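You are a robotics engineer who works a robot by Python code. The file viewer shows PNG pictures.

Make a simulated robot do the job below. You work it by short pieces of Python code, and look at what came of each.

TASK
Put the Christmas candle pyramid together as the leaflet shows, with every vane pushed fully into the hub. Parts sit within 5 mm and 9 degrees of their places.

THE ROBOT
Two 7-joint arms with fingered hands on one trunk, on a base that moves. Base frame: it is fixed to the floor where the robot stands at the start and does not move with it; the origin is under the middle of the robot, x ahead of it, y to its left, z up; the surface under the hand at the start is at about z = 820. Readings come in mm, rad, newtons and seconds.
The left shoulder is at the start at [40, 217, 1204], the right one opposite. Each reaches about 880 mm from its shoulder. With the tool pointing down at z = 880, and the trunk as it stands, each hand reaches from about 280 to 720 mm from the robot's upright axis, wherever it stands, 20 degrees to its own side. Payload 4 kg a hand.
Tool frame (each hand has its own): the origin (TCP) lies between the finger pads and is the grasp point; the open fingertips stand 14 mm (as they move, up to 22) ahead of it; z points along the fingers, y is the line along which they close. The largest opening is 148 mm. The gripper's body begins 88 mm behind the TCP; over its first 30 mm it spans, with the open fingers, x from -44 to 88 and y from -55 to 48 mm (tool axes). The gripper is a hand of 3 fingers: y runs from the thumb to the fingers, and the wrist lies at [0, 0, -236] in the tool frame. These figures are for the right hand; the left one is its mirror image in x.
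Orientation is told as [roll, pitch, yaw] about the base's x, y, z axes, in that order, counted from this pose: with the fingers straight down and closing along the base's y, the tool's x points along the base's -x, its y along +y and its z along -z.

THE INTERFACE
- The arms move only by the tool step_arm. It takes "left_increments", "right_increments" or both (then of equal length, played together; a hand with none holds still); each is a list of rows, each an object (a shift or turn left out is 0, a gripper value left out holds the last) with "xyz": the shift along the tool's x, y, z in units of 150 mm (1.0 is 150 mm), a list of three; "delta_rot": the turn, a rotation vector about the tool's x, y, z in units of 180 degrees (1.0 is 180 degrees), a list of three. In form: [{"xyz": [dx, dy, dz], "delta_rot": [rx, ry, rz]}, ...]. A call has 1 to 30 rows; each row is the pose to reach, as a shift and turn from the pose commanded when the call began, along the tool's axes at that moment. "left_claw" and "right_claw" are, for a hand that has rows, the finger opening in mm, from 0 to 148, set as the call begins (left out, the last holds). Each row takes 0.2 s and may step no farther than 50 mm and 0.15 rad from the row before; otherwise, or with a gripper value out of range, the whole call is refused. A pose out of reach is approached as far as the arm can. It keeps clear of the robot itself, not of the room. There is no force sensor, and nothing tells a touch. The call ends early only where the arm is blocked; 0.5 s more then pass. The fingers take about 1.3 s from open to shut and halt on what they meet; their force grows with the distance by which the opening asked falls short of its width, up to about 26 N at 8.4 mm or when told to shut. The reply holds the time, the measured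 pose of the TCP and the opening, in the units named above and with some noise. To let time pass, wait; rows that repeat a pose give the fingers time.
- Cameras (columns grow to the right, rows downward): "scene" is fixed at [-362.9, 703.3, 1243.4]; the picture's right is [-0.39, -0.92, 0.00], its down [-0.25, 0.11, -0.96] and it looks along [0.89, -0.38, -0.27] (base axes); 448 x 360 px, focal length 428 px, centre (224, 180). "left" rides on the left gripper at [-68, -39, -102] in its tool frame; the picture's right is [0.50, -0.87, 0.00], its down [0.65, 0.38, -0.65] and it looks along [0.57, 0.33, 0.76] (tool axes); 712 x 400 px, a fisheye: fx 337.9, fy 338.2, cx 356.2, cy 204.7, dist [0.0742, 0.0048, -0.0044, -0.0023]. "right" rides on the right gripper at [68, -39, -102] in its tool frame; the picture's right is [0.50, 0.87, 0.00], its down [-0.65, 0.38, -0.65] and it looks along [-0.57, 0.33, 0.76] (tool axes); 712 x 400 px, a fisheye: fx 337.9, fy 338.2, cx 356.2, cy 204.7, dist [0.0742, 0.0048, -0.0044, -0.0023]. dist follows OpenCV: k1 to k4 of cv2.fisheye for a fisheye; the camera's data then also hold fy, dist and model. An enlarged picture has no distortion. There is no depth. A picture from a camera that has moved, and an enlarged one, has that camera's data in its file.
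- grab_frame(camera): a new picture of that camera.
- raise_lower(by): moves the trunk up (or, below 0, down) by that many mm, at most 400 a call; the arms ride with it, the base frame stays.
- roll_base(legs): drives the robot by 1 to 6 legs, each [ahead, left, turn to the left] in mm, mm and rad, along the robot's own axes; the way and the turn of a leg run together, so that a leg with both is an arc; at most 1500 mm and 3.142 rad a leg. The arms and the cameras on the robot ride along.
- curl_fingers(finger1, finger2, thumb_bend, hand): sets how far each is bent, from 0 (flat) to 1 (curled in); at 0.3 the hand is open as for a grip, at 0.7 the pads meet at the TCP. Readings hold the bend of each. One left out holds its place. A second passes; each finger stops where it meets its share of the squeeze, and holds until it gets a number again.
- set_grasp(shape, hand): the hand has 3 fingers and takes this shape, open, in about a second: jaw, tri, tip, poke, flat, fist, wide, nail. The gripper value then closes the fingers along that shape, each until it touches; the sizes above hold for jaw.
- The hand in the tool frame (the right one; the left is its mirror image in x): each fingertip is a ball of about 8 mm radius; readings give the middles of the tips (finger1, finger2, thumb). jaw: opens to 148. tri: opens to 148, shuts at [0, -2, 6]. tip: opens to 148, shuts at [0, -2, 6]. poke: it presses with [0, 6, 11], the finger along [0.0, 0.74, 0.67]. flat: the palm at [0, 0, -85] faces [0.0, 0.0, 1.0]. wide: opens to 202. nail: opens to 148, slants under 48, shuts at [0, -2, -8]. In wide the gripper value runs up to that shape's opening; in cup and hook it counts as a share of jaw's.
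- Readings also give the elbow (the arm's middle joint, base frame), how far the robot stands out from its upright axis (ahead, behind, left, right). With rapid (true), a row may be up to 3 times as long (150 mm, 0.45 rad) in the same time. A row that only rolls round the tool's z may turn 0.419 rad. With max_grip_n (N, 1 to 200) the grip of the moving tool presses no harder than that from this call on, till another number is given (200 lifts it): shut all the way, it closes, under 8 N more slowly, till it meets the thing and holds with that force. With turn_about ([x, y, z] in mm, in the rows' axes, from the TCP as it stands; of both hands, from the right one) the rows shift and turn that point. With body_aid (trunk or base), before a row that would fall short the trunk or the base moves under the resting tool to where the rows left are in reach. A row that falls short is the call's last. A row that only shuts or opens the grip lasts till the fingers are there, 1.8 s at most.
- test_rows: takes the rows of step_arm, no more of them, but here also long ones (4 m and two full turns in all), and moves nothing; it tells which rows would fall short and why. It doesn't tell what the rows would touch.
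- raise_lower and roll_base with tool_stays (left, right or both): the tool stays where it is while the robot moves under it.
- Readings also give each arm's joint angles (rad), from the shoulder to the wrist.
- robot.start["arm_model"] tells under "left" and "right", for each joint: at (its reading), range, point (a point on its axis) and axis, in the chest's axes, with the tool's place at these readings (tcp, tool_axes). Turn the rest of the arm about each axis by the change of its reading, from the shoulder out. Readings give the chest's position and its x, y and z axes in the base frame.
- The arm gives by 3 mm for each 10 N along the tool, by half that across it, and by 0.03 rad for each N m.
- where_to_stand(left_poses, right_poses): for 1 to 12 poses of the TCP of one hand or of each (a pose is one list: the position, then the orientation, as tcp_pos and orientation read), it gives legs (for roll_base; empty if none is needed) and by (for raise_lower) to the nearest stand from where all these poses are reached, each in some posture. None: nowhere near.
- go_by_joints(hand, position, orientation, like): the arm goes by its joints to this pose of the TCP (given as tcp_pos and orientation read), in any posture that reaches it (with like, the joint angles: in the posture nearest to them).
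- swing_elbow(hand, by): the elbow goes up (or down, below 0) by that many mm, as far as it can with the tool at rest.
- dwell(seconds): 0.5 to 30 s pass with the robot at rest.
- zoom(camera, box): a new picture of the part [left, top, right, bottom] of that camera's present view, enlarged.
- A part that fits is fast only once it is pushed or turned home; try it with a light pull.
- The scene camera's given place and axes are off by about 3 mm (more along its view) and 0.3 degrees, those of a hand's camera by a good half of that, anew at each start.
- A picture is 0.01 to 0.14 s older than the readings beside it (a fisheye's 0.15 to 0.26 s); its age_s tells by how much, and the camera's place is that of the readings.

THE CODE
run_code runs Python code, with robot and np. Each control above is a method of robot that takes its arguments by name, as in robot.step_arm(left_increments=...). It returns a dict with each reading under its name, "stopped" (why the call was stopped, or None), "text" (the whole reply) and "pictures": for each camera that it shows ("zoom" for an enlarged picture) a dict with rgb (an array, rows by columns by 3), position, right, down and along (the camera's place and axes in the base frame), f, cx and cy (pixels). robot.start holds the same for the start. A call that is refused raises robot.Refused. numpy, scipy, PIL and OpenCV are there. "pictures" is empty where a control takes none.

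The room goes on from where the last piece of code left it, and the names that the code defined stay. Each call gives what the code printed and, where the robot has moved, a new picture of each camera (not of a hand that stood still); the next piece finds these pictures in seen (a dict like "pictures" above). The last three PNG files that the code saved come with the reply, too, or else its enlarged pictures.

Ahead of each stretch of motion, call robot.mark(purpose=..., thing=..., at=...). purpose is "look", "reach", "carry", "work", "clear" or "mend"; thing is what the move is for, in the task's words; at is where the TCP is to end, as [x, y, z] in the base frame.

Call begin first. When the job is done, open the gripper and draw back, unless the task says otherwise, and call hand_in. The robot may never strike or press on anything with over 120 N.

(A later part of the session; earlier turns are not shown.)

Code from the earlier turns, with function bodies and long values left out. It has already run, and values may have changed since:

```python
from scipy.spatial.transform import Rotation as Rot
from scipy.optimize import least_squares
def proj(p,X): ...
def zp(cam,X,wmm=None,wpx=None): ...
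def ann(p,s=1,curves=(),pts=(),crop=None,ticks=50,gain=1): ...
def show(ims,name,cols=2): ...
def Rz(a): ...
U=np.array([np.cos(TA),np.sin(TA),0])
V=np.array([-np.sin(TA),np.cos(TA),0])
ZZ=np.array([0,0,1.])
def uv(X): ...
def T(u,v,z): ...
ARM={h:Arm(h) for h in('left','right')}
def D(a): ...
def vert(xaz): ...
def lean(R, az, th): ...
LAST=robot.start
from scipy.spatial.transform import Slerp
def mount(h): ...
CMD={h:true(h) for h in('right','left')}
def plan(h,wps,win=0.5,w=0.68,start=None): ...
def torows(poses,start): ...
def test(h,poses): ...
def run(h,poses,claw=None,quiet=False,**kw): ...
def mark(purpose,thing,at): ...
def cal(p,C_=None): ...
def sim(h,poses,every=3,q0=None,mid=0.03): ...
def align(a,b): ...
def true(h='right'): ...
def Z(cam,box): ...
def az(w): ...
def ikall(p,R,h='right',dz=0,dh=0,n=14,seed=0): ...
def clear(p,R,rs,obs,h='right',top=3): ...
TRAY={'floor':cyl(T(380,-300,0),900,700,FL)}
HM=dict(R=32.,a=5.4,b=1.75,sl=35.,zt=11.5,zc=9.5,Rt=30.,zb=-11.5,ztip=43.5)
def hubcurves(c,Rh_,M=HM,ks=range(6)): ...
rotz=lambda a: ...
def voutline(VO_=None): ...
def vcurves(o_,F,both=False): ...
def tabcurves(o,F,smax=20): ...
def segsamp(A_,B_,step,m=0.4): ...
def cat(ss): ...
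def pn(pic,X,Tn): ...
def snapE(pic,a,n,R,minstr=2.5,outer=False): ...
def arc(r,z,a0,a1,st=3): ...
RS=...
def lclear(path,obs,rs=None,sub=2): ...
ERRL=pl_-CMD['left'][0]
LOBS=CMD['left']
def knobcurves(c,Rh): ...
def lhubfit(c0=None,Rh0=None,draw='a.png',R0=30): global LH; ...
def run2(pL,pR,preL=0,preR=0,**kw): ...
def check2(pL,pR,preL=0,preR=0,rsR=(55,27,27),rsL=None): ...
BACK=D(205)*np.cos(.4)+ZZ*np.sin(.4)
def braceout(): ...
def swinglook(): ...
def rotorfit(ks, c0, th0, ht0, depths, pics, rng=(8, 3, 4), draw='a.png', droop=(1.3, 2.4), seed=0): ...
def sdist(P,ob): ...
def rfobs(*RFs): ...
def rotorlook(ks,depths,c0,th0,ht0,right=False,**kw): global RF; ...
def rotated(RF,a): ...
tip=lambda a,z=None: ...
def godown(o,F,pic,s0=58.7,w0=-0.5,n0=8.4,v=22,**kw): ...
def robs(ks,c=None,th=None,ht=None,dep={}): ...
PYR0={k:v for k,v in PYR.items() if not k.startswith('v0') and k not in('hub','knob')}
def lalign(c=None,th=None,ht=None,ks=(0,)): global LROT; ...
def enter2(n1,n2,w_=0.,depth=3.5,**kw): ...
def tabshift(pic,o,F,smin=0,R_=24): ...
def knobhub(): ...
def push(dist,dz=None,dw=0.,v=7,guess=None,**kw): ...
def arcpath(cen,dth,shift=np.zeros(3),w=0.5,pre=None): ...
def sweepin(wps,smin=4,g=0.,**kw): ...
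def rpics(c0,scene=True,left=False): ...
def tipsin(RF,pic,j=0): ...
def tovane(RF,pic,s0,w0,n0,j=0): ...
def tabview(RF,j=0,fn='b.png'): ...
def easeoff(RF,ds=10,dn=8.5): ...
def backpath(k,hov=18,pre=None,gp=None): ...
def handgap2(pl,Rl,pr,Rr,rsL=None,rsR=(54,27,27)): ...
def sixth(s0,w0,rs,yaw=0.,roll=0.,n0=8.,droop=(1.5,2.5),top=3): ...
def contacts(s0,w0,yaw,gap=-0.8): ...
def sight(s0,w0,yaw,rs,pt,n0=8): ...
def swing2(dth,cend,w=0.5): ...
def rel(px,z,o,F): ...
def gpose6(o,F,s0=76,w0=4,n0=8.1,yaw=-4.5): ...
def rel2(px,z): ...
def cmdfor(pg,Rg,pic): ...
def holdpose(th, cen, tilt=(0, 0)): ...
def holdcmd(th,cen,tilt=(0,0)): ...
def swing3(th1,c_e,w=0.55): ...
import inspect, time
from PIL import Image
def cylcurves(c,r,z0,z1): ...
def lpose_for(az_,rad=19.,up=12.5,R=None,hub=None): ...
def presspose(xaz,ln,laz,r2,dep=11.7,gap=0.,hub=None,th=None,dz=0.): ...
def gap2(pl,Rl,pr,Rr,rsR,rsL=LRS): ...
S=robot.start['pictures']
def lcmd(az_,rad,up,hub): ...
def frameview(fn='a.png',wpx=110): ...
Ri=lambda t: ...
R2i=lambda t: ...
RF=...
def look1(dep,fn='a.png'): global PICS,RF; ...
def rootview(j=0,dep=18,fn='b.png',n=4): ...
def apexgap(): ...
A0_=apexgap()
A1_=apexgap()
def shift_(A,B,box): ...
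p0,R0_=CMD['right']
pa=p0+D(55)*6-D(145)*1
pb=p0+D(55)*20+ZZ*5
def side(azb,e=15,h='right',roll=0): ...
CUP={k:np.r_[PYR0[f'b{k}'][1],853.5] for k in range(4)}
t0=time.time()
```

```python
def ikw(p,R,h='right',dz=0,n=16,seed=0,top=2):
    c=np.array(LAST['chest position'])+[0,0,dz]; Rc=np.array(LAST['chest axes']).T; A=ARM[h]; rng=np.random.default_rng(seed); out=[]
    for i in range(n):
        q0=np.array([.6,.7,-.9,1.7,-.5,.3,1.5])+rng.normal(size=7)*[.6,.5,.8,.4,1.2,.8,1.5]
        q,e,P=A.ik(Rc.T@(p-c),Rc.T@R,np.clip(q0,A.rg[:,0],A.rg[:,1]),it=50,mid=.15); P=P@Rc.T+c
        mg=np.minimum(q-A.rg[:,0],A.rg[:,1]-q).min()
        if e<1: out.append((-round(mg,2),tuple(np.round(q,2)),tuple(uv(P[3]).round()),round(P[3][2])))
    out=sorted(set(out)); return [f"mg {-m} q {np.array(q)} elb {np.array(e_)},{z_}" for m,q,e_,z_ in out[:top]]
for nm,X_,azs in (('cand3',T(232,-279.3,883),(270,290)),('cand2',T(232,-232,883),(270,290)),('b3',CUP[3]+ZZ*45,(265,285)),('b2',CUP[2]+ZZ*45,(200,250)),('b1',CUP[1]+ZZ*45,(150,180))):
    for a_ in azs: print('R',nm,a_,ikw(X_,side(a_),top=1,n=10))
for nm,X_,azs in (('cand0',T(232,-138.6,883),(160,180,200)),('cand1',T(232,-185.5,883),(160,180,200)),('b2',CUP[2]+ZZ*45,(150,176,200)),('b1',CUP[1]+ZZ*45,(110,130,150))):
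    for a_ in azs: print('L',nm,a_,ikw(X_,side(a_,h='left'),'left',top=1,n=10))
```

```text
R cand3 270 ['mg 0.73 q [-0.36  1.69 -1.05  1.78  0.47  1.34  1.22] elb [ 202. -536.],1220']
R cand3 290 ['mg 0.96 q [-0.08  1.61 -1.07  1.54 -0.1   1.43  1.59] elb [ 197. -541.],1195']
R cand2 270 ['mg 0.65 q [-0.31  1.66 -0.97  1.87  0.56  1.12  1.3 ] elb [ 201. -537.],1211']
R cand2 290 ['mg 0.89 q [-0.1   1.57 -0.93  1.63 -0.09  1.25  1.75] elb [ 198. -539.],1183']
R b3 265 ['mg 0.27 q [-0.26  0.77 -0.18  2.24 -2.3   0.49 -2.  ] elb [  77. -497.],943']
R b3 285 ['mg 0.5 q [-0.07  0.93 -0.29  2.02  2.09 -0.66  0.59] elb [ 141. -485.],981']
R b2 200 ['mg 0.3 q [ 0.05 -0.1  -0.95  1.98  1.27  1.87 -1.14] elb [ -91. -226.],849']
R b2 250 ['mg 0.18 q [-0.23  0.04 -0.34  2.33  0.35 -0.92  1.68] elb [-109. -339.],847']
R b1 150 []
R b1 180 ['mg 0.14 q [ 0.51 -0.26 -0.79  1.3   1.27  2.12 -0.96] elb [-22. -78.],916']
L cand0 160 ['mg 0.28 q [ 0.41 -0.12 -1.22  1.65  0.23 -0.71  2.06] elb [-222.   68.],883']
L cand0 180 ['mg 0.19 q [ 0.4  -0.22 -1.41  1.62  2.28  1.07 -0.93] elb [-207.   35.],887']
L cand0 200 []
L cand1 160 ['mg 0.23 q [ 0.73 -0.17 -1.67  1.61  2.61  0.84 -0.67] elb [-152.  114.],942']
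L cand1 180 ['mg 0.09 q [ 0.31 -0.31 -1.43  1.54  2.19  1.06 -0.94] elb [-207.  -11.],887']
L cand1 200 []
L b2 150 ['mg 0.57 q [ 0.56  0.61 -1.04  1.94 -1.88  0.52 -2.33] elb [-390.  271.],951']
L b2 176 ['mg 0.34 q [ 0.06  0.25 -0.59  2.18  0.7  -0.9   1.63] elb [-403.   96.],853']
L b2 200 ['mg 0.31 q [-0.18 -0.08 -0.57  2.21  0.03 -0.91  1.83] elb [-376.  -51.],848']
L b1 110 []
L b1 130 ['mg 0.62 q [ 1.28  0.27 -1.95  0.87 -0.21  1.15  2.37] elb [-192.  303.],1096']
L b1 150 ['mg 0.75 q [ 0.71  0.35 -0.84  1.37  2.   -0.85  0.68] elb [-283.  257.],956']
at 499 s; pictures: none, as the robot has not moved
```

```python
lhubfit(RF['c'],RF['Rh']@rotz(60),R0=20,draw=None)
print('scene cam uv',uv(np.array(S['scene']['position'])))
EL=15; GZ=883.
def cgrip(X,azb,h,back=0.,e=None,yc=-5.):
    # tool pose that has the point X (on the candle's axis) between the fingertips
    R=side(azb,EL if e is None else e,h); return X-R@[0,yc,5.]-R[:,2]*back,R
CAND={k:np.r_[TRAY[f'cand{k}'][1],GZ] for k in range(4)}
obR=robs(range(6),RF['c'],RF['th'],RF['ht'])
p0,R0_=CMD['left']; pg,Rg=cgrip(CAND[0],165,'left',back=55); pg=pg-ERRL+ZZ*8
s1=Slerp([0,1],Rot.from_matrix([R0_,Rg])); Ri=lambda t:s1(t).as_matrix()
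print('angle',np.degrees(np.linalg.norm(Rot.from_matrix(Rg@R0_.T).as_rotvec())))
pa=p0+D(250)*4+ZZ*6
wL=[(pa,R0_,20),(pa+BACK*35+ZZ*8,R0_,90),(T(70,0,1125),Ri(.2),200),(T(60,-70,1030),Ri(.65),200),(pg-Rg[:,2]*40+ZZ*12,Ri(.97),200),(pg,Rg,130)]
pL=plan('left',wL,win=0.5)
print(len(pL)); test('left',pL); sim('left',pL,every=2)
print(lclear(pL,{**obR,**PYR0,**TRAY}))
```

```text
n 136 med 0.22 x [-1.13 -5.11 -0.07 -1.5   1.02] f1: r 16.9 az 248 above top 12.6; behind(307) 8.7 fwd(37) -14.5
scene cam uv [-481.94  771.14]
angle 157.02990315370585
28
28 rows: left hand would fall short: row 11, 12, 13, 14, 15, 16, 17, 18, 19, 20, 21, 22, 23, 24, 25, 26, 27, 28 (row 11: the arm would meet the robot's body; short by 7.0 mm and 0.07 rad; another posture of the arm reaches the last pose; with body_aid the robot looks for a place from which the rows are in reach)
left fingertips at the last pose, as now bent (base frame): [[506.0, 11.0, 915.0], [492.0, 29.0, 862.0], [503.0, -30.0, 904.0]]
0 [179.  81.] 1084.0 [ 1.84  0.03 -1.69  1.98 -2.67  1.67  1.97] e 0.0 elb [-120.  250.] 1302.0 wr [25. 16.] 1251.0
2 [174.  77.] 1091.0 [ 1.87  0.03 -1.7   2.   -2.64  1.66  1.99] e 0.0 elb [-121.  246.] 1314.0 wr [20. 12.] 1258.0
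4 [150.  64.] 1107.0 [ 1.94  0.03 -1.69  2.09 -2.61  1.7   2.04] e 0.0 elb [-126.  240.] 1339.0 wr [-4. -2.] 1272.0
6 [115.  37.] 1117.0 [ 2.07 -0.04 -1.73  2.25 -2.66  1.76  2.07] e 0.0 elb [-124.  208.] 1379.0 wr [-50. -38.] 1269.0
8 [80.  7.] 1121.0 [ 2.22 -0.17 -1.78  2.41 -2.72  1.84  2.09] e 0.0 elb [-116.  151.] 1419.0 wr [-98. -73.] 1254.0
10 [ 68. -13.] 1108.0 [ 2.33 -0.33 -1.87  2.48 -2.83  1.88  2.09] e 0.1 elb [-102.   88.] 1433.0 wr [-124.  -91.] 1220.0
12 [ 66. -28.] 1087.0 [ 2.48 -0.37 -2.    2.48 -2.83  1.86  2.21] e 154.9 elb [-119.   52.] 1461.0 wr [-118.  -77.] 1213.0
14 [ 64. -43.] 1066.0 [ 2.61 -0.37 -2.11  2.48 -2.83  2.01  2.39] e 426.9 elb [-143.   29.] 1487.0 wr [-112.  -56.] 1222.0
16 [ 62. -59.] 1045.0 [ 1.92 -0.37 -2.54  2.48 -2.82  2.83  2.63] e 876.5 elb [-49. 136.] 1299.0 wr [-140.    1.] 1072.0
18 [ 68. -73.] 1021.0 [ 1.74 -0.37 -2.5   2.48 -2.83  2.83  1.88] e 826.3 elb [-41. 143.] 1242.0 wr [-157.  -23.] 1050.0
20 [ 92. -85.] 991.0 [ 1.65 -0.37 -2.54  2.48 -2.83  2.83  1.6 ] e 882.7 elb [-40. 145.] 1209.0 wr [-170.  -29.] 1033.0
22 [118. -97.] 960.0 [ 1.61 -0.37 -2.54  2.48 -2.83  2.83  1.3 ] e 934.8 elb [-40. 145.] 1196.0 wr [-175.  -34.] 1029.0
24 [ 146. -108.] 929.0 [ 1.63 -0.37 -2.54  2.48 -2.83  2.76  1.01] e 967.1 elb [-40. 145.] 1203.0 wr [-172.  -31.] 1031.0
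26 [ 176. -117.] 909.0 [ 1.7  -0.37 -2.54  2.45 -2.83  2.61  0.93] e 962.1 elb [-41. 145.] 1227.0 wr [-156.  -23.] 1035.0
27 [ 181. -118.] 906.0 [ 1.71 -0.37 -2.54  2.43 -2.83  2.58  0.94] e 960.8 elb [-41. 145.] 1229.0 wr [-151.  -22.] 1034.0
[(1.0, 'knob', 'tht', 0), (3.0, 'hub', 'f1t', 0), (12.7, 'V3', 'f1t', 0), (13.9, 'shaft', 'f1t', 0), (20.0, 'V2', 'f1t', 0), (20.0, 'V4', 'f1t', 0), (28.8, 'V5', 'f1t', 0)]
at 499 s; pictures: scene, 1690_zoom.png
```

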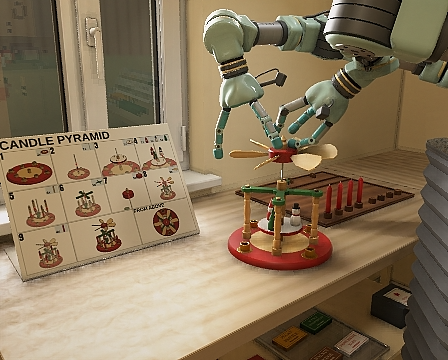

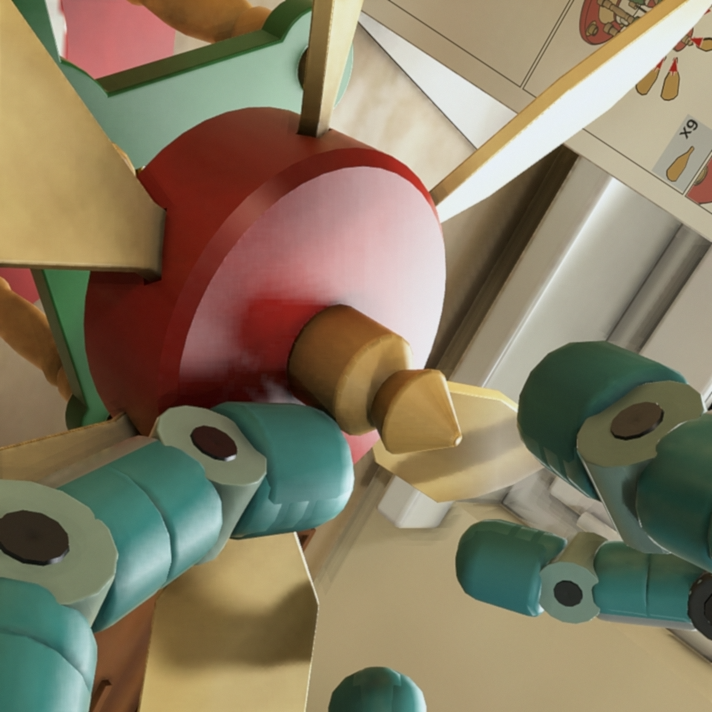

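```python
print(U,V,T(0,0,0)); print({k:v for k,v in LAST.items() if k not in('text','pictures') and not k.startswith(('left','right'))})
def trows(h,poses,step=0.45):
    r=robot.test_rows(**{h+'_increments':torows(poses,CMD[h])}); t=r['text'].split('\n')[0]; return t[:260]
def camclock(R,h):
    t,M=mount(h); c=R@np.r_[t[:2],0]; z=R[:,2]; up=ZZ-(ZZ@z)*z; up/=np.linalg.norm(up); right=np.cross(z,up); return np.degrees(np.arctan2(c@right,c@up)).round()
def dens(wps,h,n=28):
    pth=plan(h,wps,win=0.2); idx=np.unique(np.linspace(0,len(pth)-1,min(n,len(pth))).round().astype(int)); return [pth[i] for i in idx]
p0,R0_=CMD['left']; print('now',camclock(R0_,'left'))
for roll in (-60,-120,60,180):
  for azb in (150,170):
    Rg=side(azb,18,'left',roll); pg=CAND[0]
    s1=Slerp([0,1],Rot.from_matrix([R0_,Rg])); Ri=lambda t:s1(t).as_matrix()
    w=[(p0+BACK*35+ZZ*14,R0_,90),(T(90,10,1125),Ri(.3),200),(T(110,-70,1030),Ri(.75),200),(pg-Rg[:,2]*60+ZZ*12,Rg,200),(pg,Rg,130)]
    print(roll,camclock(Rg,'left'),azb,trows('left',dens(w,'left')))
```

```text
[0.97 0.25 0.  ] [-0.25  0.97  0.  ] [294.58  75.09   0.  ]
{'stopped': None, 'time': 498.6, 'trunk travel left (down, up)': [-378.0, 128.0], 'robot x, y, heading': [84.0, -151.5, 1.048], 'stands out': [680.0, 276.0, 276.0, 343.0], 'chest position': [92.4, -148.2, 1207.9], 'chest axes': [[0.5043, 0.8635, -0.0052], [-0.8635, 0.5043, 0.0006], [0.0031, 0.0042, 1.0]]}
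now -105.0
-60 -30.0 150 left hand would fall short: row 8, 9, 10, 11, 12, 13, 14, 15, 16, 17, 18, 19, 20, 21 (row 8: joint 5 at its end (1 is at the shoulder); short by 7.0 mm and 0.07 rad; another posture of the arm reaches the last pose; with body_aid the robot looks for a place fr
-60 -30.0 170 left hand would fall short: row 9, 10, 11, 12, 13, 14, 15, 16, 17, 18, 19, 20 (row 9: joint 5 at its end (1 is at the shoulder); short by 16.0 mm and 0.105 rad; another posture of the arm reaches the last pose; with body_aid the robot looks for a place from wh
-120 -90.0 150 left hand would fall short: row 7, 8, 9, 10, 11, 12, 13, 14, 15, 16 (row 7: joint 5 at its end (1 is at the shoulder); short by 32.0 mm and 0.14 rad; another posture of the arm reaches the last pose; with body_aid the robot looks for a place from which the row
-120 -90.0 170 left hand would fall short: row 6, 7, 8, 9, 10, 11, 12, 13, 14, 15 (row 6: joint 5 at its end (1 is at the shoulder); short by 6.0 mm and 0.017 rad; another posture of the arm reaches the last pose; with body_aid the robot looks for a place from which the rows
60 90.0 150 left hand would fall short: row 17, 18, 19, 20, 21, 22, 23, 24 (row 17: joint 5, 7 at its end (1 is at the shoulder); short by 24.0 mm and 0.14 rad; another posture of the arm reaches the last pose; with body_aid the robot looks for a place from which the rows
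60 90.0 170 left hand would fall short: row 13, 14, 15, 16, 17, 18, 19, 20, 21, 22, 23, 24, 25 (row 13: joint 5, 7 at its end (1 is at the shoulder); short by 13.0 mm and 0.105 rad; another posture of the arm reaches the last pose; with body_aid the robot looks for a plac
180 -150.0 150 left hand would fall short: row 7, 8, 9, 10, 11, 12, 13, 14, 15 (row 7: joint 5 at its end (1 is at the shoulder); short by 27.0 mm and 0.087 rad; another posture of the arm reaches the last pose; with body_aid the robot looks for a place from which the rows a
180 -150.0 170 left hand would fall short: row 7, 8, 9, 10, 11, 12, 13, 14, 15 (row 7: joint 5, 7 at its end (1 is at the shoulder); short by 30.0 mm and 0.087 rad; another posture of the arm reaches the last pose; with body_aid the robot looks for a place from which the row
at 499 s; pictures: scene
```

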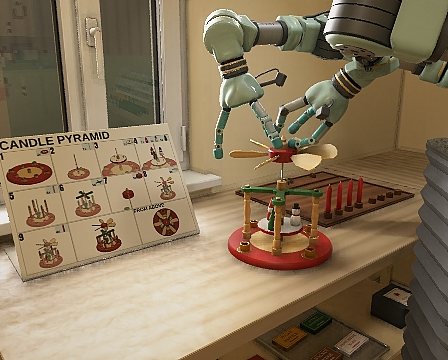

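```python
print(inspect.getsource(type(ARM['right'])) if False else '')
AX0=np.r_[LAST['robot x, y, heading'][:2],0]; HD0=np.degrees(LAST['robot x, y, heading'][2])
CH0=np.array(LAST['chest position']); RC0=np.array(LAST['chest axes']).T
def stand(du,dv,dh,dz): 
    M=Rz(dh); ax=AX0+U*du+V*dv; return ax+M@(CH0-AX0)+ZZ*dz,M@RC0,ax
def hp(u,v,z,azb,e=15): return (T(u,v,z),side(azb,e))
def seqA(e=15,a3=285,a0=305,ab3=280):
    return [hp(262,-380,960,a3,30),hp(232,-279,883,a3,e),hp(236,-279,915,a3,e),hp(310,-60,925,a0,e),hp(281,90,897,a0,e),hp(325,20,915,a0,e),hp(300,-260,915,295,e),hp(232,-232,883,a3,e),hp(232,-232,915,a3,e),hp(175,-170,920,ab3,e),hp(174,-2,897,ab3,e)]
def seqB(e=15,a1=250,ab1=170,a00=235,ab2=225):
    return [hp(165,-70,915,270,e),hp(170,-200,905,260,e),hp(232,-185,883,a1,e),hp(230,-185,918,a1,e),hp(60,-60,930,255,e),hp(15,110,930,245,e),hp(85,235,925,210,e),hp(189,197,897,ab1,e),hp(110,235,915,ab1+10,e),hp(15,110,925,240,e),hp(70,-80,915,250,e),hp(232,-139,883,a00,e),hp(228,-139,918,a00,e),hp(70,-70,925,245,e),hp(40,50,920,ab2+5,e),hp(81,105,897,ab2,e)]
def densify(ps,step=35,ang=.18):
    out=[]
    for (p,R),(q,Q) in zip(ps[:-1],ps[1:]):
        n=int(max(1,np.ceil(np.linalg.norm(q-p)/step),np.ceil(np.linalg.norm(Rot.from_matrix(Q@R.T).as_rotvec())/ang))); sl=Slerp([0,1],Rot.from_matrix([R,Q]))
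        out+=[(p+(q-p)*t,sl(t).as_matrix()) for t in np.arange(1,n+1)/n]
    return out
def evalstand(st,ps,q0,verbose=False,mid=.06):
    c,Rc,ax=stand(*st); A=ARM['right']; q=q0.copy(); w=dict(e=0,mg=9,tr=999,tab=999)
    for i,(p,R) in enumerate(densify(ps)):
        q,e,P=A.ik(Rc.T@(p-c),Rc.T@R,q,it=8,mid=mid); P=P@Rc.T+c
        mg=np.minimum(q-A.rg[:,0],A.rg[:,1]-q); pts=np.array([P[3]*(1-t)+P[5]*t for t in np.linspace(0,1,5)])
        tr=np.linalg.norm((pts-ax)[:,:2],axis=1).min(); tab=min([z for z,u_ in zip(pts[:,2],[uv(a)[0] for a in pts]) if u_>-80]+[1200])
        w=dict(e=max(w['e'],e),mg=min(w['mg'],mg.min()),tr=min(w['tr'],tr),tab=min(w['tab'],tab))
        if verbose and i%3==0: print(i,uv(p).round(),q.round(2),round(e,1),'elb',uv(P[3]).round(),P[3][2].round(),'tr',tr.round())
        if e>30 and not verbose: w['fail']=i; break
    return {k:round(float(v),2) for k,v in w.items()},q
qn=np.array(LAST['right_joint angles']); pn_=CMD['right']
t0=time.time()
startA=[pn_,(pn_[0]+ZZ*70,pn_[1]),(T(330,-120,1120),lean(vert(200),300,35))]
w,qA=evalstand((0,0,0,0),startA+seqA(),qn,verbose=True); print(w,time.time()-t0)
```

```text
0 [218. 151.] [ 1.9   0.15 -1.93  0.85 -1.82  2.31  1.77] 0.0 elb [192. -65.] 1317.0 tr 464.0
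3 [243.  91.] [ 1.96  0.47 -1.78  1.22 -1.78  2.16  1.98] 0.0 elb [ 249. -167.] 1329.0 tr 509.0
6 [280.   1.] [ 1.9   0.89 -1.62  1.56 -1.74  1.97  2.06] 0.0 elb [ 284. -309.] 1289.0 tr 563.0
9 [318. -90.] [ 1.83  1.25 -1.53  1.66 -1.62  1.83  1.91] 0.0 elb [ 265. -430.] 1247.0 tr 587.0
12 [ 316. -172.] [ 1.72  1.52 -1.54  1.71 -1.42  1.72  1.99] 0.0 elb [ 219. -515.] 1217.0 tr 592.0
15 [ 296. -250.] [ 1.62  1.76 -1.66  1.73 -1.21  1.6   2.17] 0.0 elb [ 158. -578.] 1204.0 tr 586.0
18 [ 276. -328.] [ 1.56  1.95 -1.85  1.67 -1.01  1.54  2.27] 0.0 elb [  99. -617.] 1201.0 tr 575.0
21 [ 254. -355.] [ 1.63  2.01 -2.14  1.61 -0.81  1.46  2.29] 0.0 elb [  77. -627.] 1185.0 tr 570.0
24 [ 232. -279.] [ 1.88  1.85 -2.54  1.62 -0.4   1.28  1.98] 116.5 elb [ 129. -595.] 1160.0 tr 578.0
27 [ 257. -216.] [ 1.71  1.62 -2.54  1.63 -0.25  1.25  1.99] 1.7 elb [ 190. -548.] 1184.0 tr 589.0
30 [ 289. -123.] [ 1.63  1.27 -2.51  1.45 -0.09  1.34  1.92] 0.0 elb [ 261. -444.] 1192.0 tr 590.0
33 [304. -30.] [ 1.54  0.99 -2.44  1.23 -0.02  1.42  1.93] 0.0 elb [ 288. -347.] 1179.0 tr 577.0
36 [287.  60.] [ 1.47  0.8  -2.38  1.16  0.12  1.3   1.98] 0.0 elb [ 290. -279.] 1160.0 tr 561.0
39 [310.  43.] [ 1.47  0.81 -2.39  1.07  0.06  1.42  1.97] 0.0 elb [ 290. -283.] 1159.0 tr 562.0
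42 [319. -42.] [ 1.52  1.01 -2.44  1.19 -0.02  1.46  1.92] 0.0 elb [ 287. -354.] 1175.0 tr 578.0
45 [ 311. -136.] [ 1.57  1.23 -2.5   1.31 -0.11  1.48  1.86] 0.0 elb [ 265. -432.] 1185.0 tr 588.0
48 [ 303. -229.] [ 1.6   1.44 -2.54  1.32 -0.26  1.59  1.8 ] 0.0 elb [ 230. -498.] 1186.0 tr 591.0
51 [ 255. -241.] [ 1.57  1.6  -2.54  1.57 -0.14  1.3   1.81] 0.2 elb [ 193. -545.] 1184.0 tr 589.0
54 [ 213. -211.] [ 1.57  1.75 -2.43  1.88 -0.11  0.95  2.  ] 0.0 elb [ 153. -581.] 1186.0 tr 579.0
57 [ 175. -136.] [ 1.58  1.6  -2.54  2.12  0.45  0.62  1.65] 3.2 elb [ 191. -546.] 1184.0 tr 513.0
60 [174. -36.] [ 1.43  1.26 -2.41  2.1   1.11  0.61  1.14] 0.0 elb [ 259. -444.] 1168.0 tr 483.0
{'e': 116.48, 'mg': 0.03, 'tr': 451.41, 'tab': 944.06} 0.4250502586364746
at 499 s; pictures: none, as the robot has not moved
```

```python
p0,R0_=CMD['left']; s1=Slerp([0,1],Rot.from_matrix([R0_,LOBS[1]]))
pa=p0+D(248)*5+ZZ*4
pL=plan('left',[(pa,R0_,16),(pa+BACK*30+ZZ*8,R0_,100),(pa+BACK*130+V*25,s1(.2).as_matrix(),200),(LOBS[0],LOBS[1],200)],win=0.4)
print(lclear(pL,{**obR,**PYR0})); print([ (k,l,d) for d,k,l,i in lclear(pL[2:],obR)][:3])
print(min(gap2(p_+ERRL,R_,*true('right'),[82]*3)[0] for p_,R_ in pL[:6]))
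r_=test('left',pL)
if 'every row' in r_['text']:
    mark('clear','knob of the hub',pL[-1][0]); run('left',pL)
    ap,tp=look1(18); tabview(RF,0)
```

```text
[(0.9, 'knob', 'tht', 0), (2.9, 'hub', 'f1t', 0), (12.6, 'V3', 'f1t', 0), (13.9, 'shaft', 'f1t', 0), (19.9, 'V4', 'f1t', 0), (20.0, 'V2', 'f1t', 0), (28.8, 'V5', 'f1t', 0)]
[('knob', 'tht', 3.7), ('hub', 'f1t', 5.8), ('V3', 'f1t', 15.5)]
(37.1, 'thm', 'f1m')
15 rows: every row is in reach
left fingertips at the last pose, as now bent (base frame): [[149.0, 180.0, 1094.0], [198.0, 209.0, 1103.0], [126.0, 215.0, 1091.0]]
t=502.7 left uv=[-112.1   147.85] z=1100.8 err=[-1.5  -2.6   0.83] rot=[-0.05  0.04 -0.28] w=27.7 bend=[0.67, 0.47, 0.56] q=[1.682, 0.653, -1.147, 2.414, -1.995, 2.112, 2.452] elbow=[-314.  368.],1254.4 chest=1207.2 stopped=None
hub [177.1 100.1] 1046.2 th 51.9 tilt (2.72, 102.0) vanes(out,pitch,yaw) [[-0.2, 0.1, -0.1], [-1.0, -1.2, -0.6]] n [164, 190]
depth 18.2 apex [251.  194.2] 1042.3 az 51.9 f2 rel apex (out,ccw,up) [20.7  3.6 -1.1]
f1 to vane6 [12.7]
at 503 s; pictures: scene, left, a.png, b.png
```

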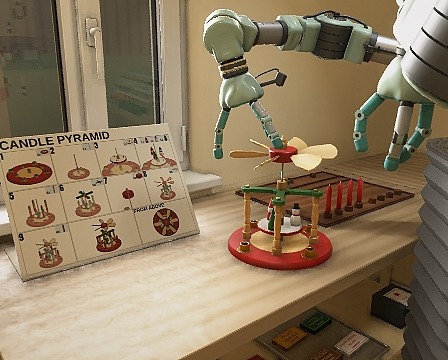

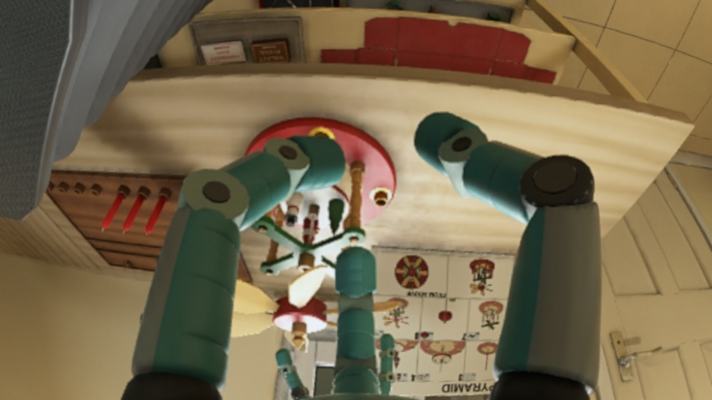

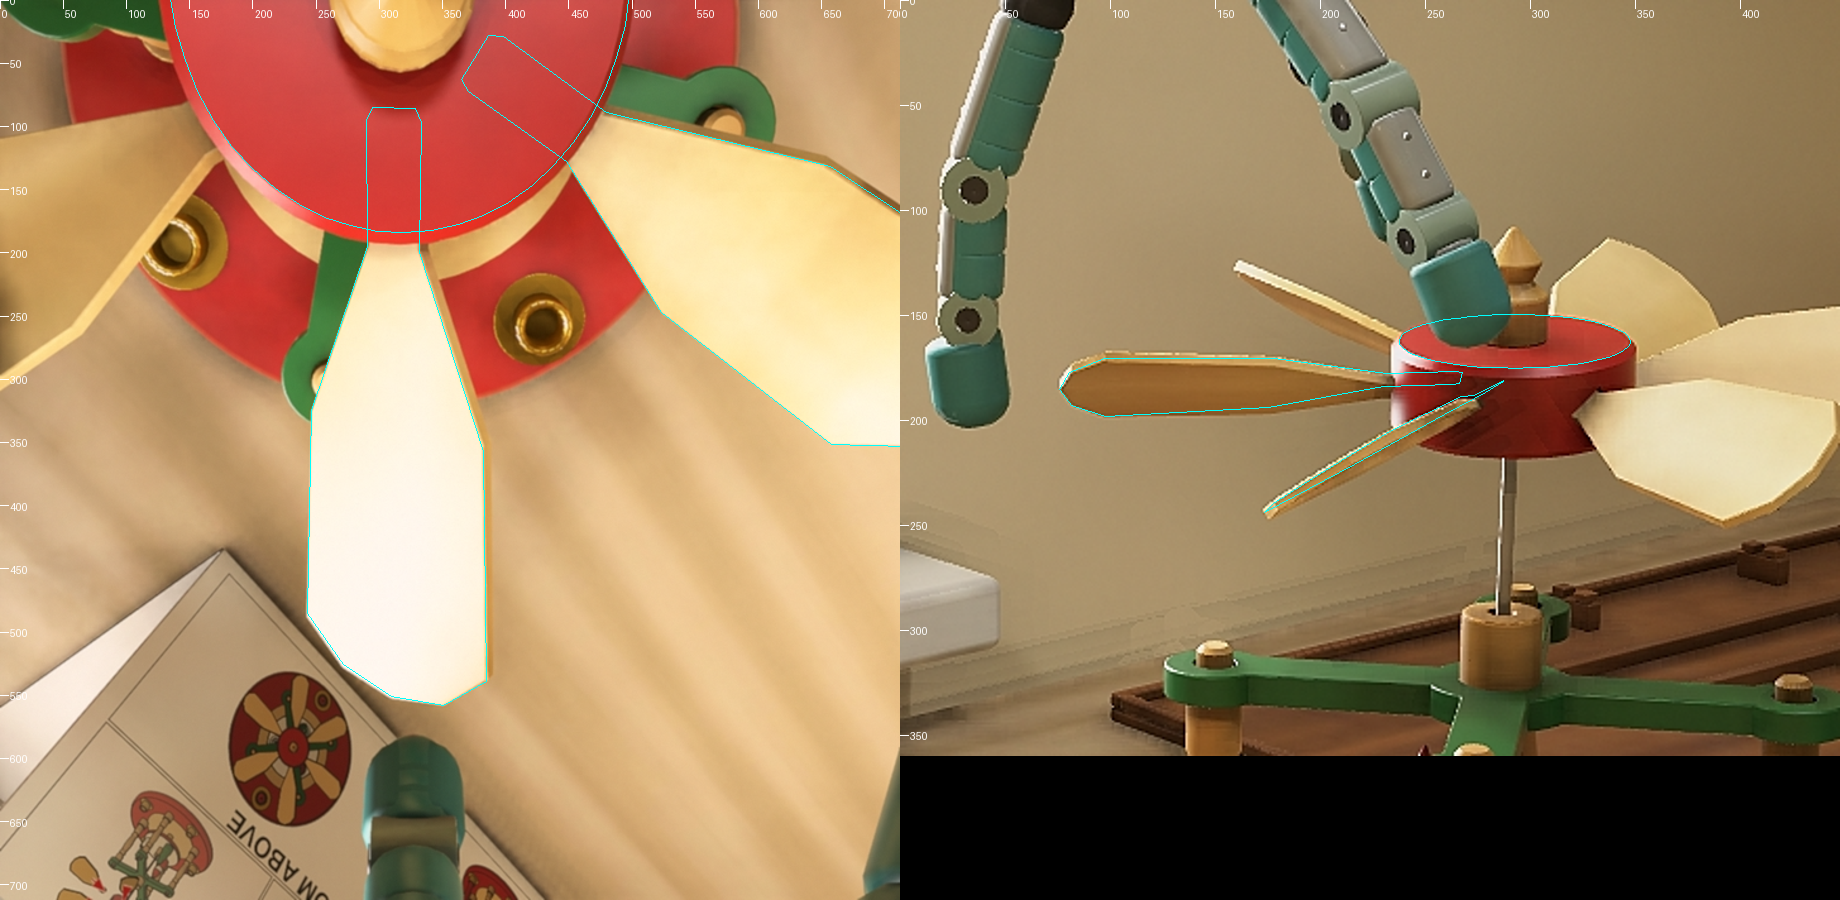

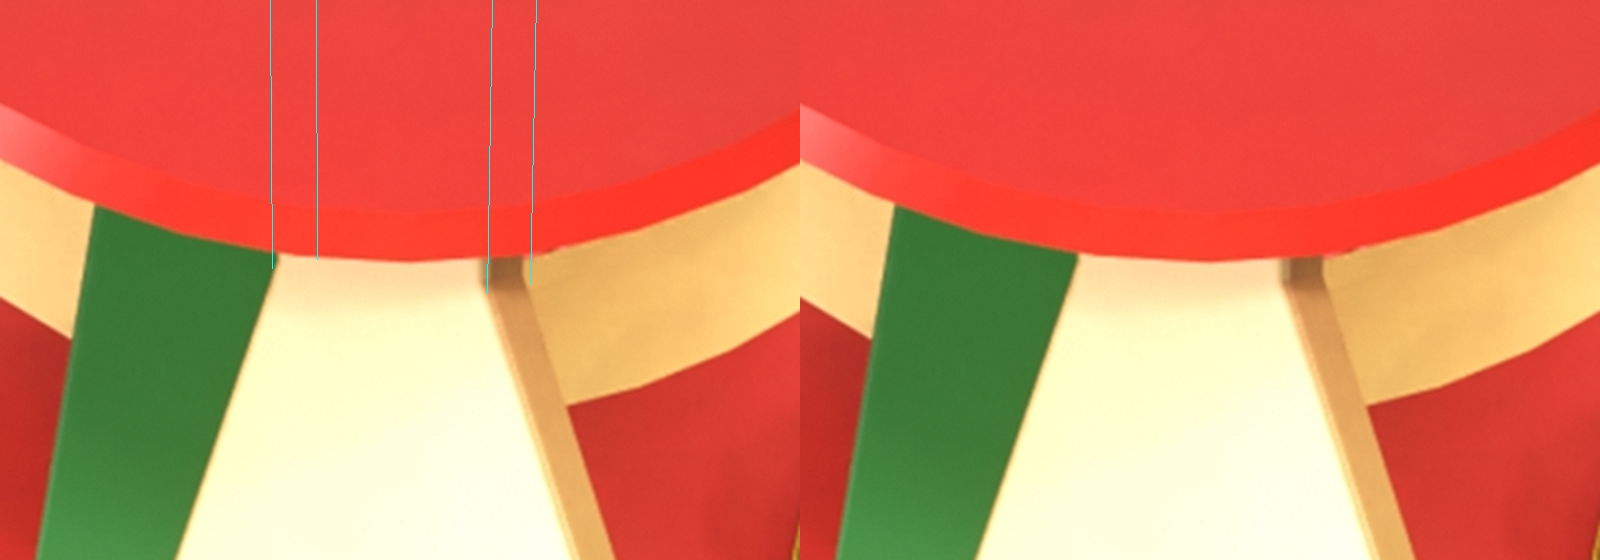

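```python
print(HM)
obR=robs(range(6),RF['c'],RF['th'],RF['ht']); obR['V0']=('plate',*RF['vs'][0]); obR['V1']=('plate',*RF['vs'][1])
nH=RF['Rh'][:,2]; kn=RF['c']+nH*(11.1+12.0)
Rk=align(ZZ,nH)@vert(203); pk=kn-Rk[:,2]*6-np.array([-1.3,-1.2,2.0])
p0,R0_=CMD['right']; s1=Slerp([0,1],Rot.from_matrix([R0_,Rk]))
pth=plan('right',[(p0+ZZ*24+D(55)*3,s1(.3).as_matrix(),70),(pk+ZZ*36+D(55)*22,s1(.9).as_matrix(),90),(pk+ZZ*28,Rk,70),(pk+ZZ*10,Rk,50)],win=0.4)
print(len(pth)); 
# the fingers close from 82 to 28 over about the first 5 rows
prev=CMD['right']
for i,(p_,R_) in enumerate(pth):
    print(i,[clear(p_+[-1.3,-1.2,2],R_,[rr]*3,obR,top=1)[0] for rr in (82,65,45,28)])
test('right',pth)
```

```text
{'R': 32.0, 'a': 5.4, 'b': 1.72, 'sl': 35.3, 'zt': 11.1, 'zc': 9.05, 'Rt': 30.05, 'zb': -12.9, 'ztip': 41.1}
10
0 [(13.1, 'V0', 'f2t'), (-0.7, 'V0', 'f2t'), (0.7, 'V0', 'f2t'), (4.4, 'V0', 'f2t')]
1 [(18.7, 'V0', 'f2t'), (8.9, 'V0', 'f2t'), (10.1, 'V0', 'f2t'), (13.3, 'V0', 'f2t')]
2 [(24.2, 'V0', 'f2t'), (19.2, 'V0', 'f2t'), (20.6, 'V0', 'f2t'), (23.4, 'V0', 'f2t')]
3 [(27.9, 'V0', 'f2t'), (26.5, 'V0', 'f2t'), (27.6, 'knob', 'f1t'), (22.0, 'knob', 'f1t')]
4 [(32.9, 'V0', 'f2t'), (34.0, 'V0', 'f2t'), (24.3, 'knob', 'f1t'), (14.7, 'knob', 'f1t')]
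5 [(35.7, 'V0', 'f2t'), (36.4, 'V0', 'f2t'), (24.3, 'knob', 'f1t'), (11.3, 'knob', 'f1t')]
6 [(31.4, 'V4', 'tht'), (31.8, 'V4', 'tht'), (25.3, 'knob', 'f1t'), (9.5, 'knob', 'f1t')]
7 [(24.2, 'V2', 'f1t'), (24.6, 'V2', 'f1t'), (21.5, 'hub', 'f2t'), (9.2, 'knob', 'f1t')]
8 [(17.9, 'V2', 'f1t'), (18.2, 'V2', 'f1t'), (15.2, 'hub', 'f2t'), (9.1, 'knob', 'f2t')]
9 [(15.7, 'V2', 'f1t'), (16.0, 'V2', 'f1t'), (13.1, 'hub', 'f2t'), (9.1, 'knob', 'f2t')]
10 rows: every row is in reach
right fingertips at the last pose, as now bent (base frame): [[360.0, 206.0, 1078.0], [473.0, 292.0, 1077.0], [491.0, 151.0, 1083.0]]
at 503 s; pictures: scene
```

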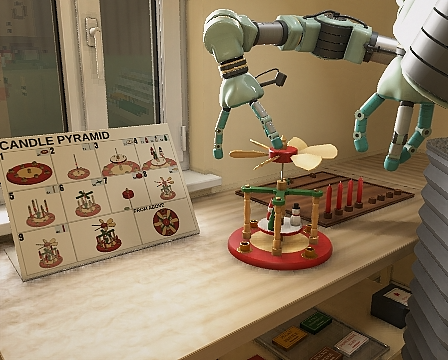

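```python
pth=plan('right',[(p0+ZZ*20+D(55)*2,s1(.3).as_matrix(),70),(pk+ZZ*26+D(55)*22,s1(.9).as_matrix(),100),(pk+ZZ*20,Rk,80)],win=0.4)
print(min(clear(p_+[-1.3,-1.2,2],R_,[82]*3,obR,top=1)[0] for p_,R_ in pth))
mark('reach','knob of the hub, to stand the rotor upright',pk); run('right',pth)
```

```text
(12.9, 'V0', 'f2t')
t=505.1 right uv=[175.46 101.42] z=1095.8 err=[-2.62 -1.55  2.51] rot=[ 0.03  0.03 -0.08] w=147.0 bend=[0.3, 0.3, 0.3] q=[1.909, 0.464, -1.677, 1.644, -1.929, 2.009, 2.466] elbow=[ 247. -163.],1318.0 chest=1207.2 stopped=None
at 505 s; pictures: scene, right
```

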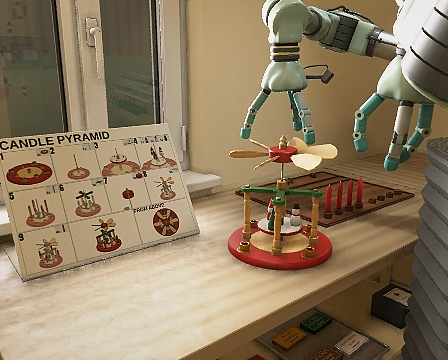

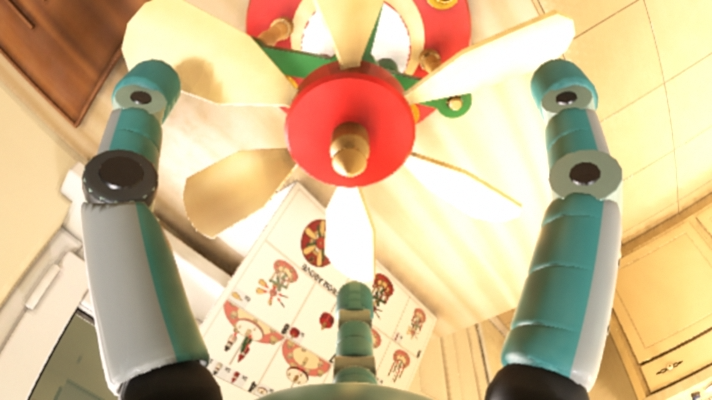

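```python
true('right'); PICS=[cal(Z('right',[190,0,530,300])),cal(zp('scene',RF['c'],wpx=135))]
RF6=rotorfit((0,1,2,3,4,5),RF['c'],RF['th'],RF['ht'],(18,)*6,PICS,rng=(3,2,2),draw='a.png')
print([round(float(32-(o_-RF6['c'])@(RF6['Rh']@rotz(60*j))[:,0]),1) for j,(o_,F_) in enumerate(RF6['vs'])])
Qh=cal(zp('right',RF6['c'],wpx=175)); cv_=[]
for o_,F_ in RF6['vs']: cv_+=tabcurves(o_,F_)
show([ann(Qh,1.25,ticks=0),ann(Qh,1.25,cv_+knobcurves(RF6['c'],RF6['Rh'])+hubcurves(RF6['c'],RF6['Rh'],ks=())[:2],ticks=0)],'b.png')
```

```text
hub [178.4  98.9] 1045.8 th 52.9 tilt (3.04, 108.0) vanes(out,pitch,yaw) [[-0.2, -0.2, -1.2], [-1.0, -2.4, -0.5], [-1.5, -2.0, -0.7], [0.1, -2.1, -0.1], [-0.6, -2.4, 0.1], [1.6, -0.5, -1.1]] n [412, 483]
[18.2, 19.0, 19.5, 17.9, 18.6, 16.4]
at 505 s; pictures: a.png, b.png
```

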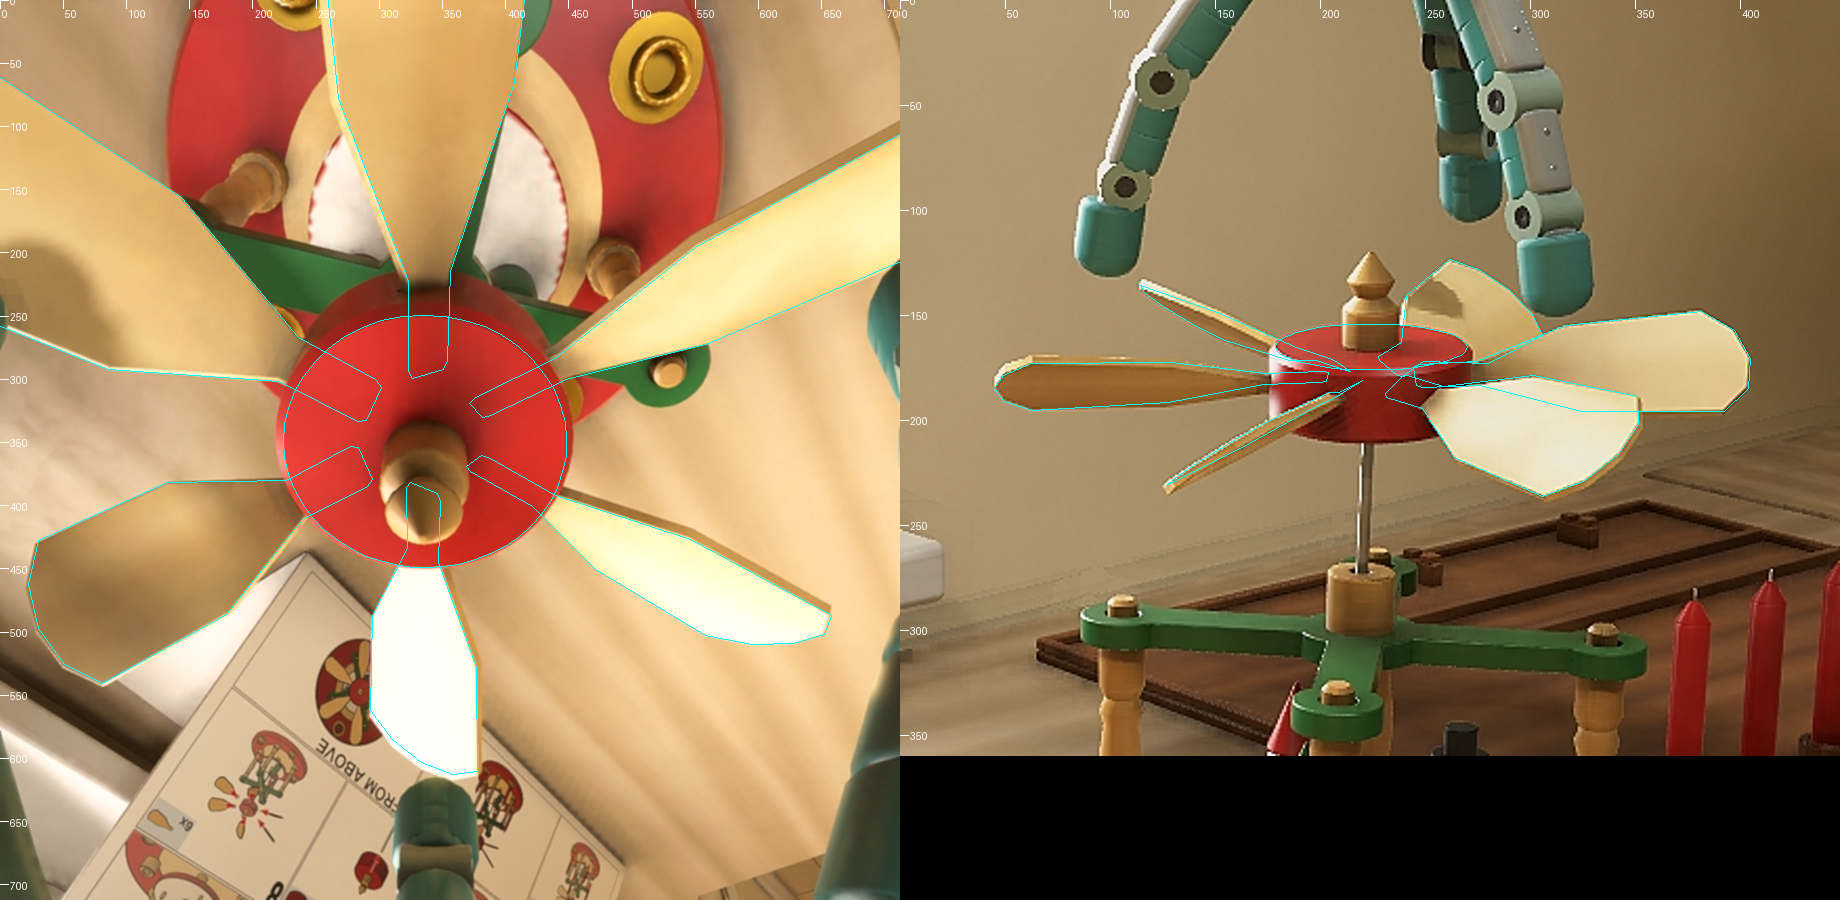

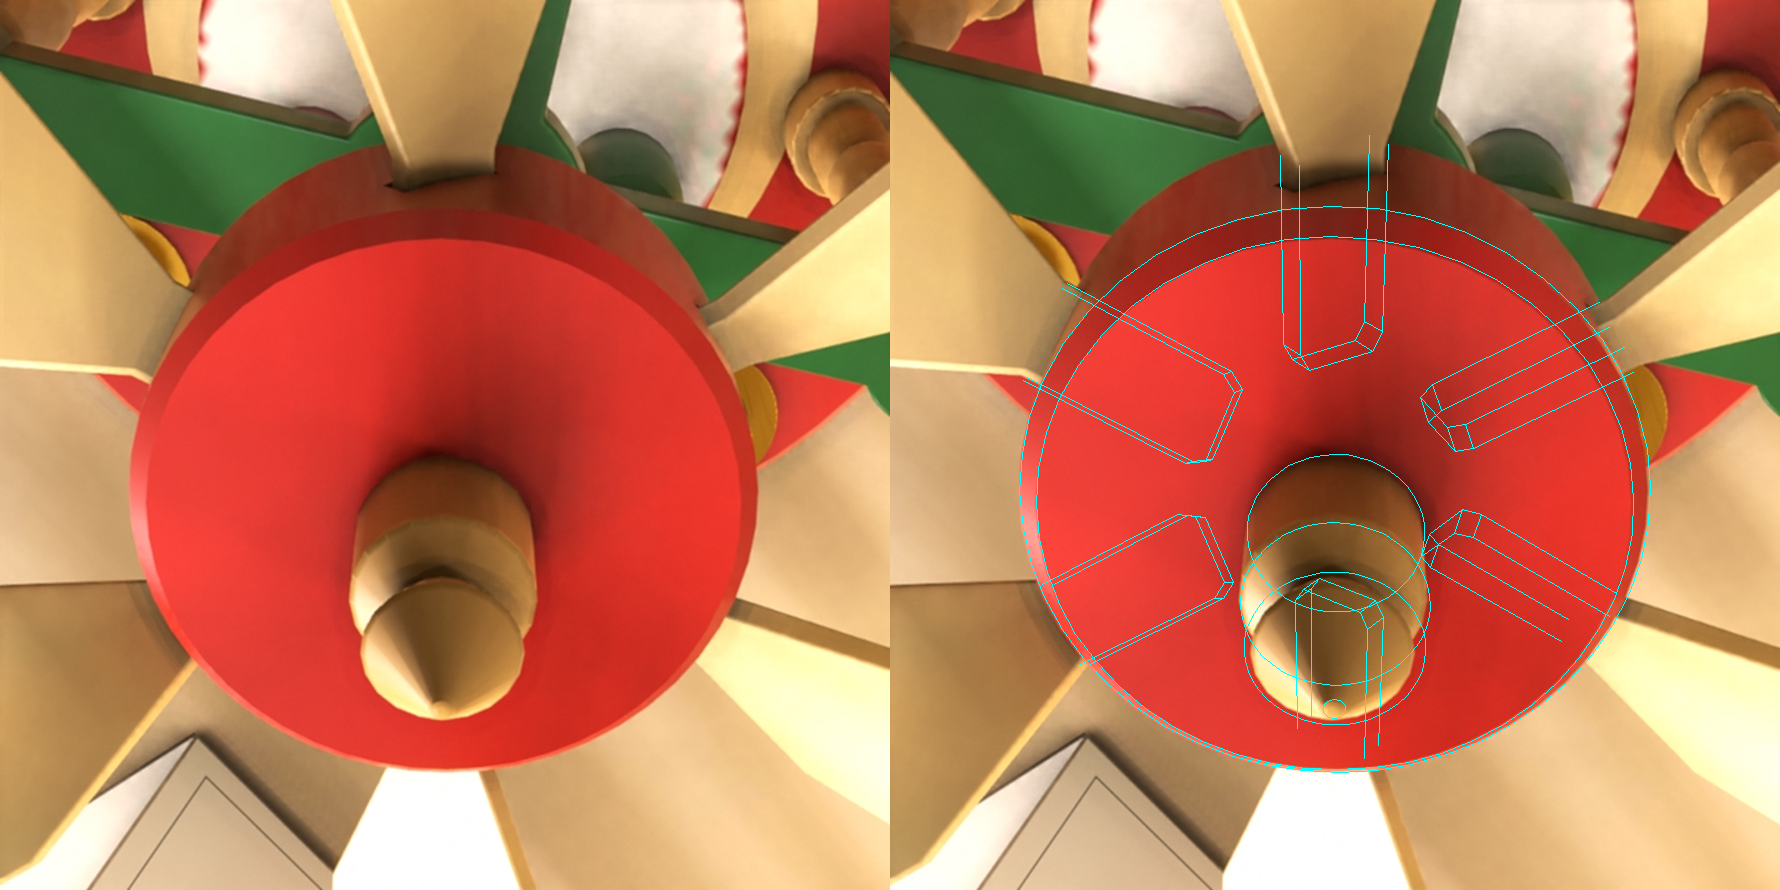

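```python
def vanedepth(j,RFx,draw=None):
    # hub rim and one vane in one picture of the right camera
    c0,Rh0=RFx['c'],RFx['Rh']; o0,F0=RFx['vs'][j]; Fs0=Rh0@rotz(60*j)@RS
    pic=cal(zp('right',c0+Fs0[:,0]*42,wpx=250)); a0=az(np.array(pic['position'])-c0)-az(Rh0[:,0])
    H3,HT=cat([arc(HM['Rt'],HM['zt'],a0-178,a0+178,3),arc(32,HM['zc'],a0-75,a0+75,3),arc(9,HM['zt'],a0-70,a0+70,10)])
    V_=voutline(); view=np.array(pic['position'])-(o0+F0[:,0]*50); sm=[]
    for i in range(len(V_)-1):
        if min(V_[i][0],V_[i+1][0])<19: continue
        d=V_[i+1]-V_[i]; nrm=F0@np.r_[-d[1],d[0],0]   # outward side face
        mid=o0+F0@np.r_[(V_[i]+V_[i+1])/2,0]; vw=np.array(pic['position'])-mid
        zz=1.5*np.sign(vw@F0[:,2])*(-1 if nrm@vw>0 else 1)
        sm.append(segsamp([*V_[i],zz],[*V_[i+1],zz],1.2,1))
    P3,T3=cat(sm); r0=Rot.from_matrix(Fs0.T@F0).as_rotvec()
    def st(x):
        c=c0+x[:3]; Rh=Rot.from_rotvec(np.radians(x[3:6])).as_matrix()@Rh0; Fs=Rh@rotz(60*j)@RS; F=Fs@Rot.from_rotvec(r0+np.radians(x[9:12])).as_matrix()
        return c,Rh,c+Fs@[32,x[7],x[8]]-F[:,0]*(18+x[6]),F
    x=np.zeros(12); x[6]=32-(o0-c0)@Fs0[:,0]-18
    for Rp in (6,4,3):
        c,Rh,o,F=st(x); a,n=pn(pic,c+H3@Rh.T,HT@Rh.T); e1,k1=snapE(pic,a,n,Rp,minstr=1.2); n1=n
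        a,n=pn(pic,o+P3@F.T,T3@F.T); cen=proj(pic,o+np.outer(np.clip(P3[:,0],25,95),F[:,0])); n=n*np.sign(((a-cen)*n).sum(1))[:,None]; e2,k2=snapE(pic,a,n,Rp,outer=True,minstr=1.5); n2=n
        hm=proj(pic,c+H3[:119]@Rh.T).astype(np.float32); import cv2
        k2&=np.array([cv2.pointPolygonTest(hm,(float(q[0]),float(q[1])),True)<-8 for q in a])
        def res(x):
            c,Rh,o,F=st(x); r=np.r_[((proj(pic,c+H3[k1]@Rh.T)-e1[k1])*n1[k1]).sum(1),((proj(pic,o+P3[k2]@F.T)-e2[k2])*n2[k2]).sum(1)]/.6
            return np.r_[.5*np.sign(r)*np.sqrt(np.log1p(r*r)),x[:3]/3,x[3:6]/1.,x[6]/10,x[7]/.25,x[8]/.15,x[9:12]/1.5]
        s=least_squares(res,x); x=s.x
    sd=np.sqrt(np.linalg.inv(s.jac.T@s.jac)[6,6]); c,Rh,o,F=st(x)
    print(j,'az',round(az(F[:,0])),'depth',round(18+x[6],2),'+-',sd.round(2),'n',k1.sum(),k2.sum(),'x',x.round(1))
    return ann(pic,.8,vcurves(o,F)+hubcurves(c,Rh,ks=())[:2],ticks=0)
show([vanedepth(j,RF6) for j in range(6)],'a.png',cols=3)
```

```text
0 az 52 depth 18.22 +- 0.24 n 174 148 x [ 0.3  0.4 -0.7  0.2  0.2 -0.3  0.2 -0.1 -0.  -0.3 -1.2  1.2]
1 az 111 depth 18.21 +- 0.3 n 154 156 x [ 0.3  0.4 -0.7  0.2  0.2 -0.   0.2 -0.  -0.   0.2  0.2 -0.7]
2 az 171 depth 17.82 +- 0.22 n 145 120 x [ 0.3  0.4 -0.7  0.2  0.3 -0.1 -0.2  0.  -0.   0.3 -0.2 -0.5]
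3 az 231 depth 17.75 +- 0.21 n 175 54 x [ 0.3  0.4 -0.7  0.2  0.3 -0.3 -0.2 -0.   0.   0.2 -0.4  0.3]
4 az 292 depth 18.16 +- 0.11 n 146 103 x [ 0.1  0.3 -0.4  0.2  0.6 -0.3  0.2 -0.1 -0.   0.2  0.3  0.5]
5 az 352 depth 17.25 +- 0.16 n 157 149 x [ 0.3  0.3 -0.6  0.2  0.3 -0.8 -0.8 -0.1  0.   0.5 -1.6  1.6]
at 505 s; pictures: a.png
```

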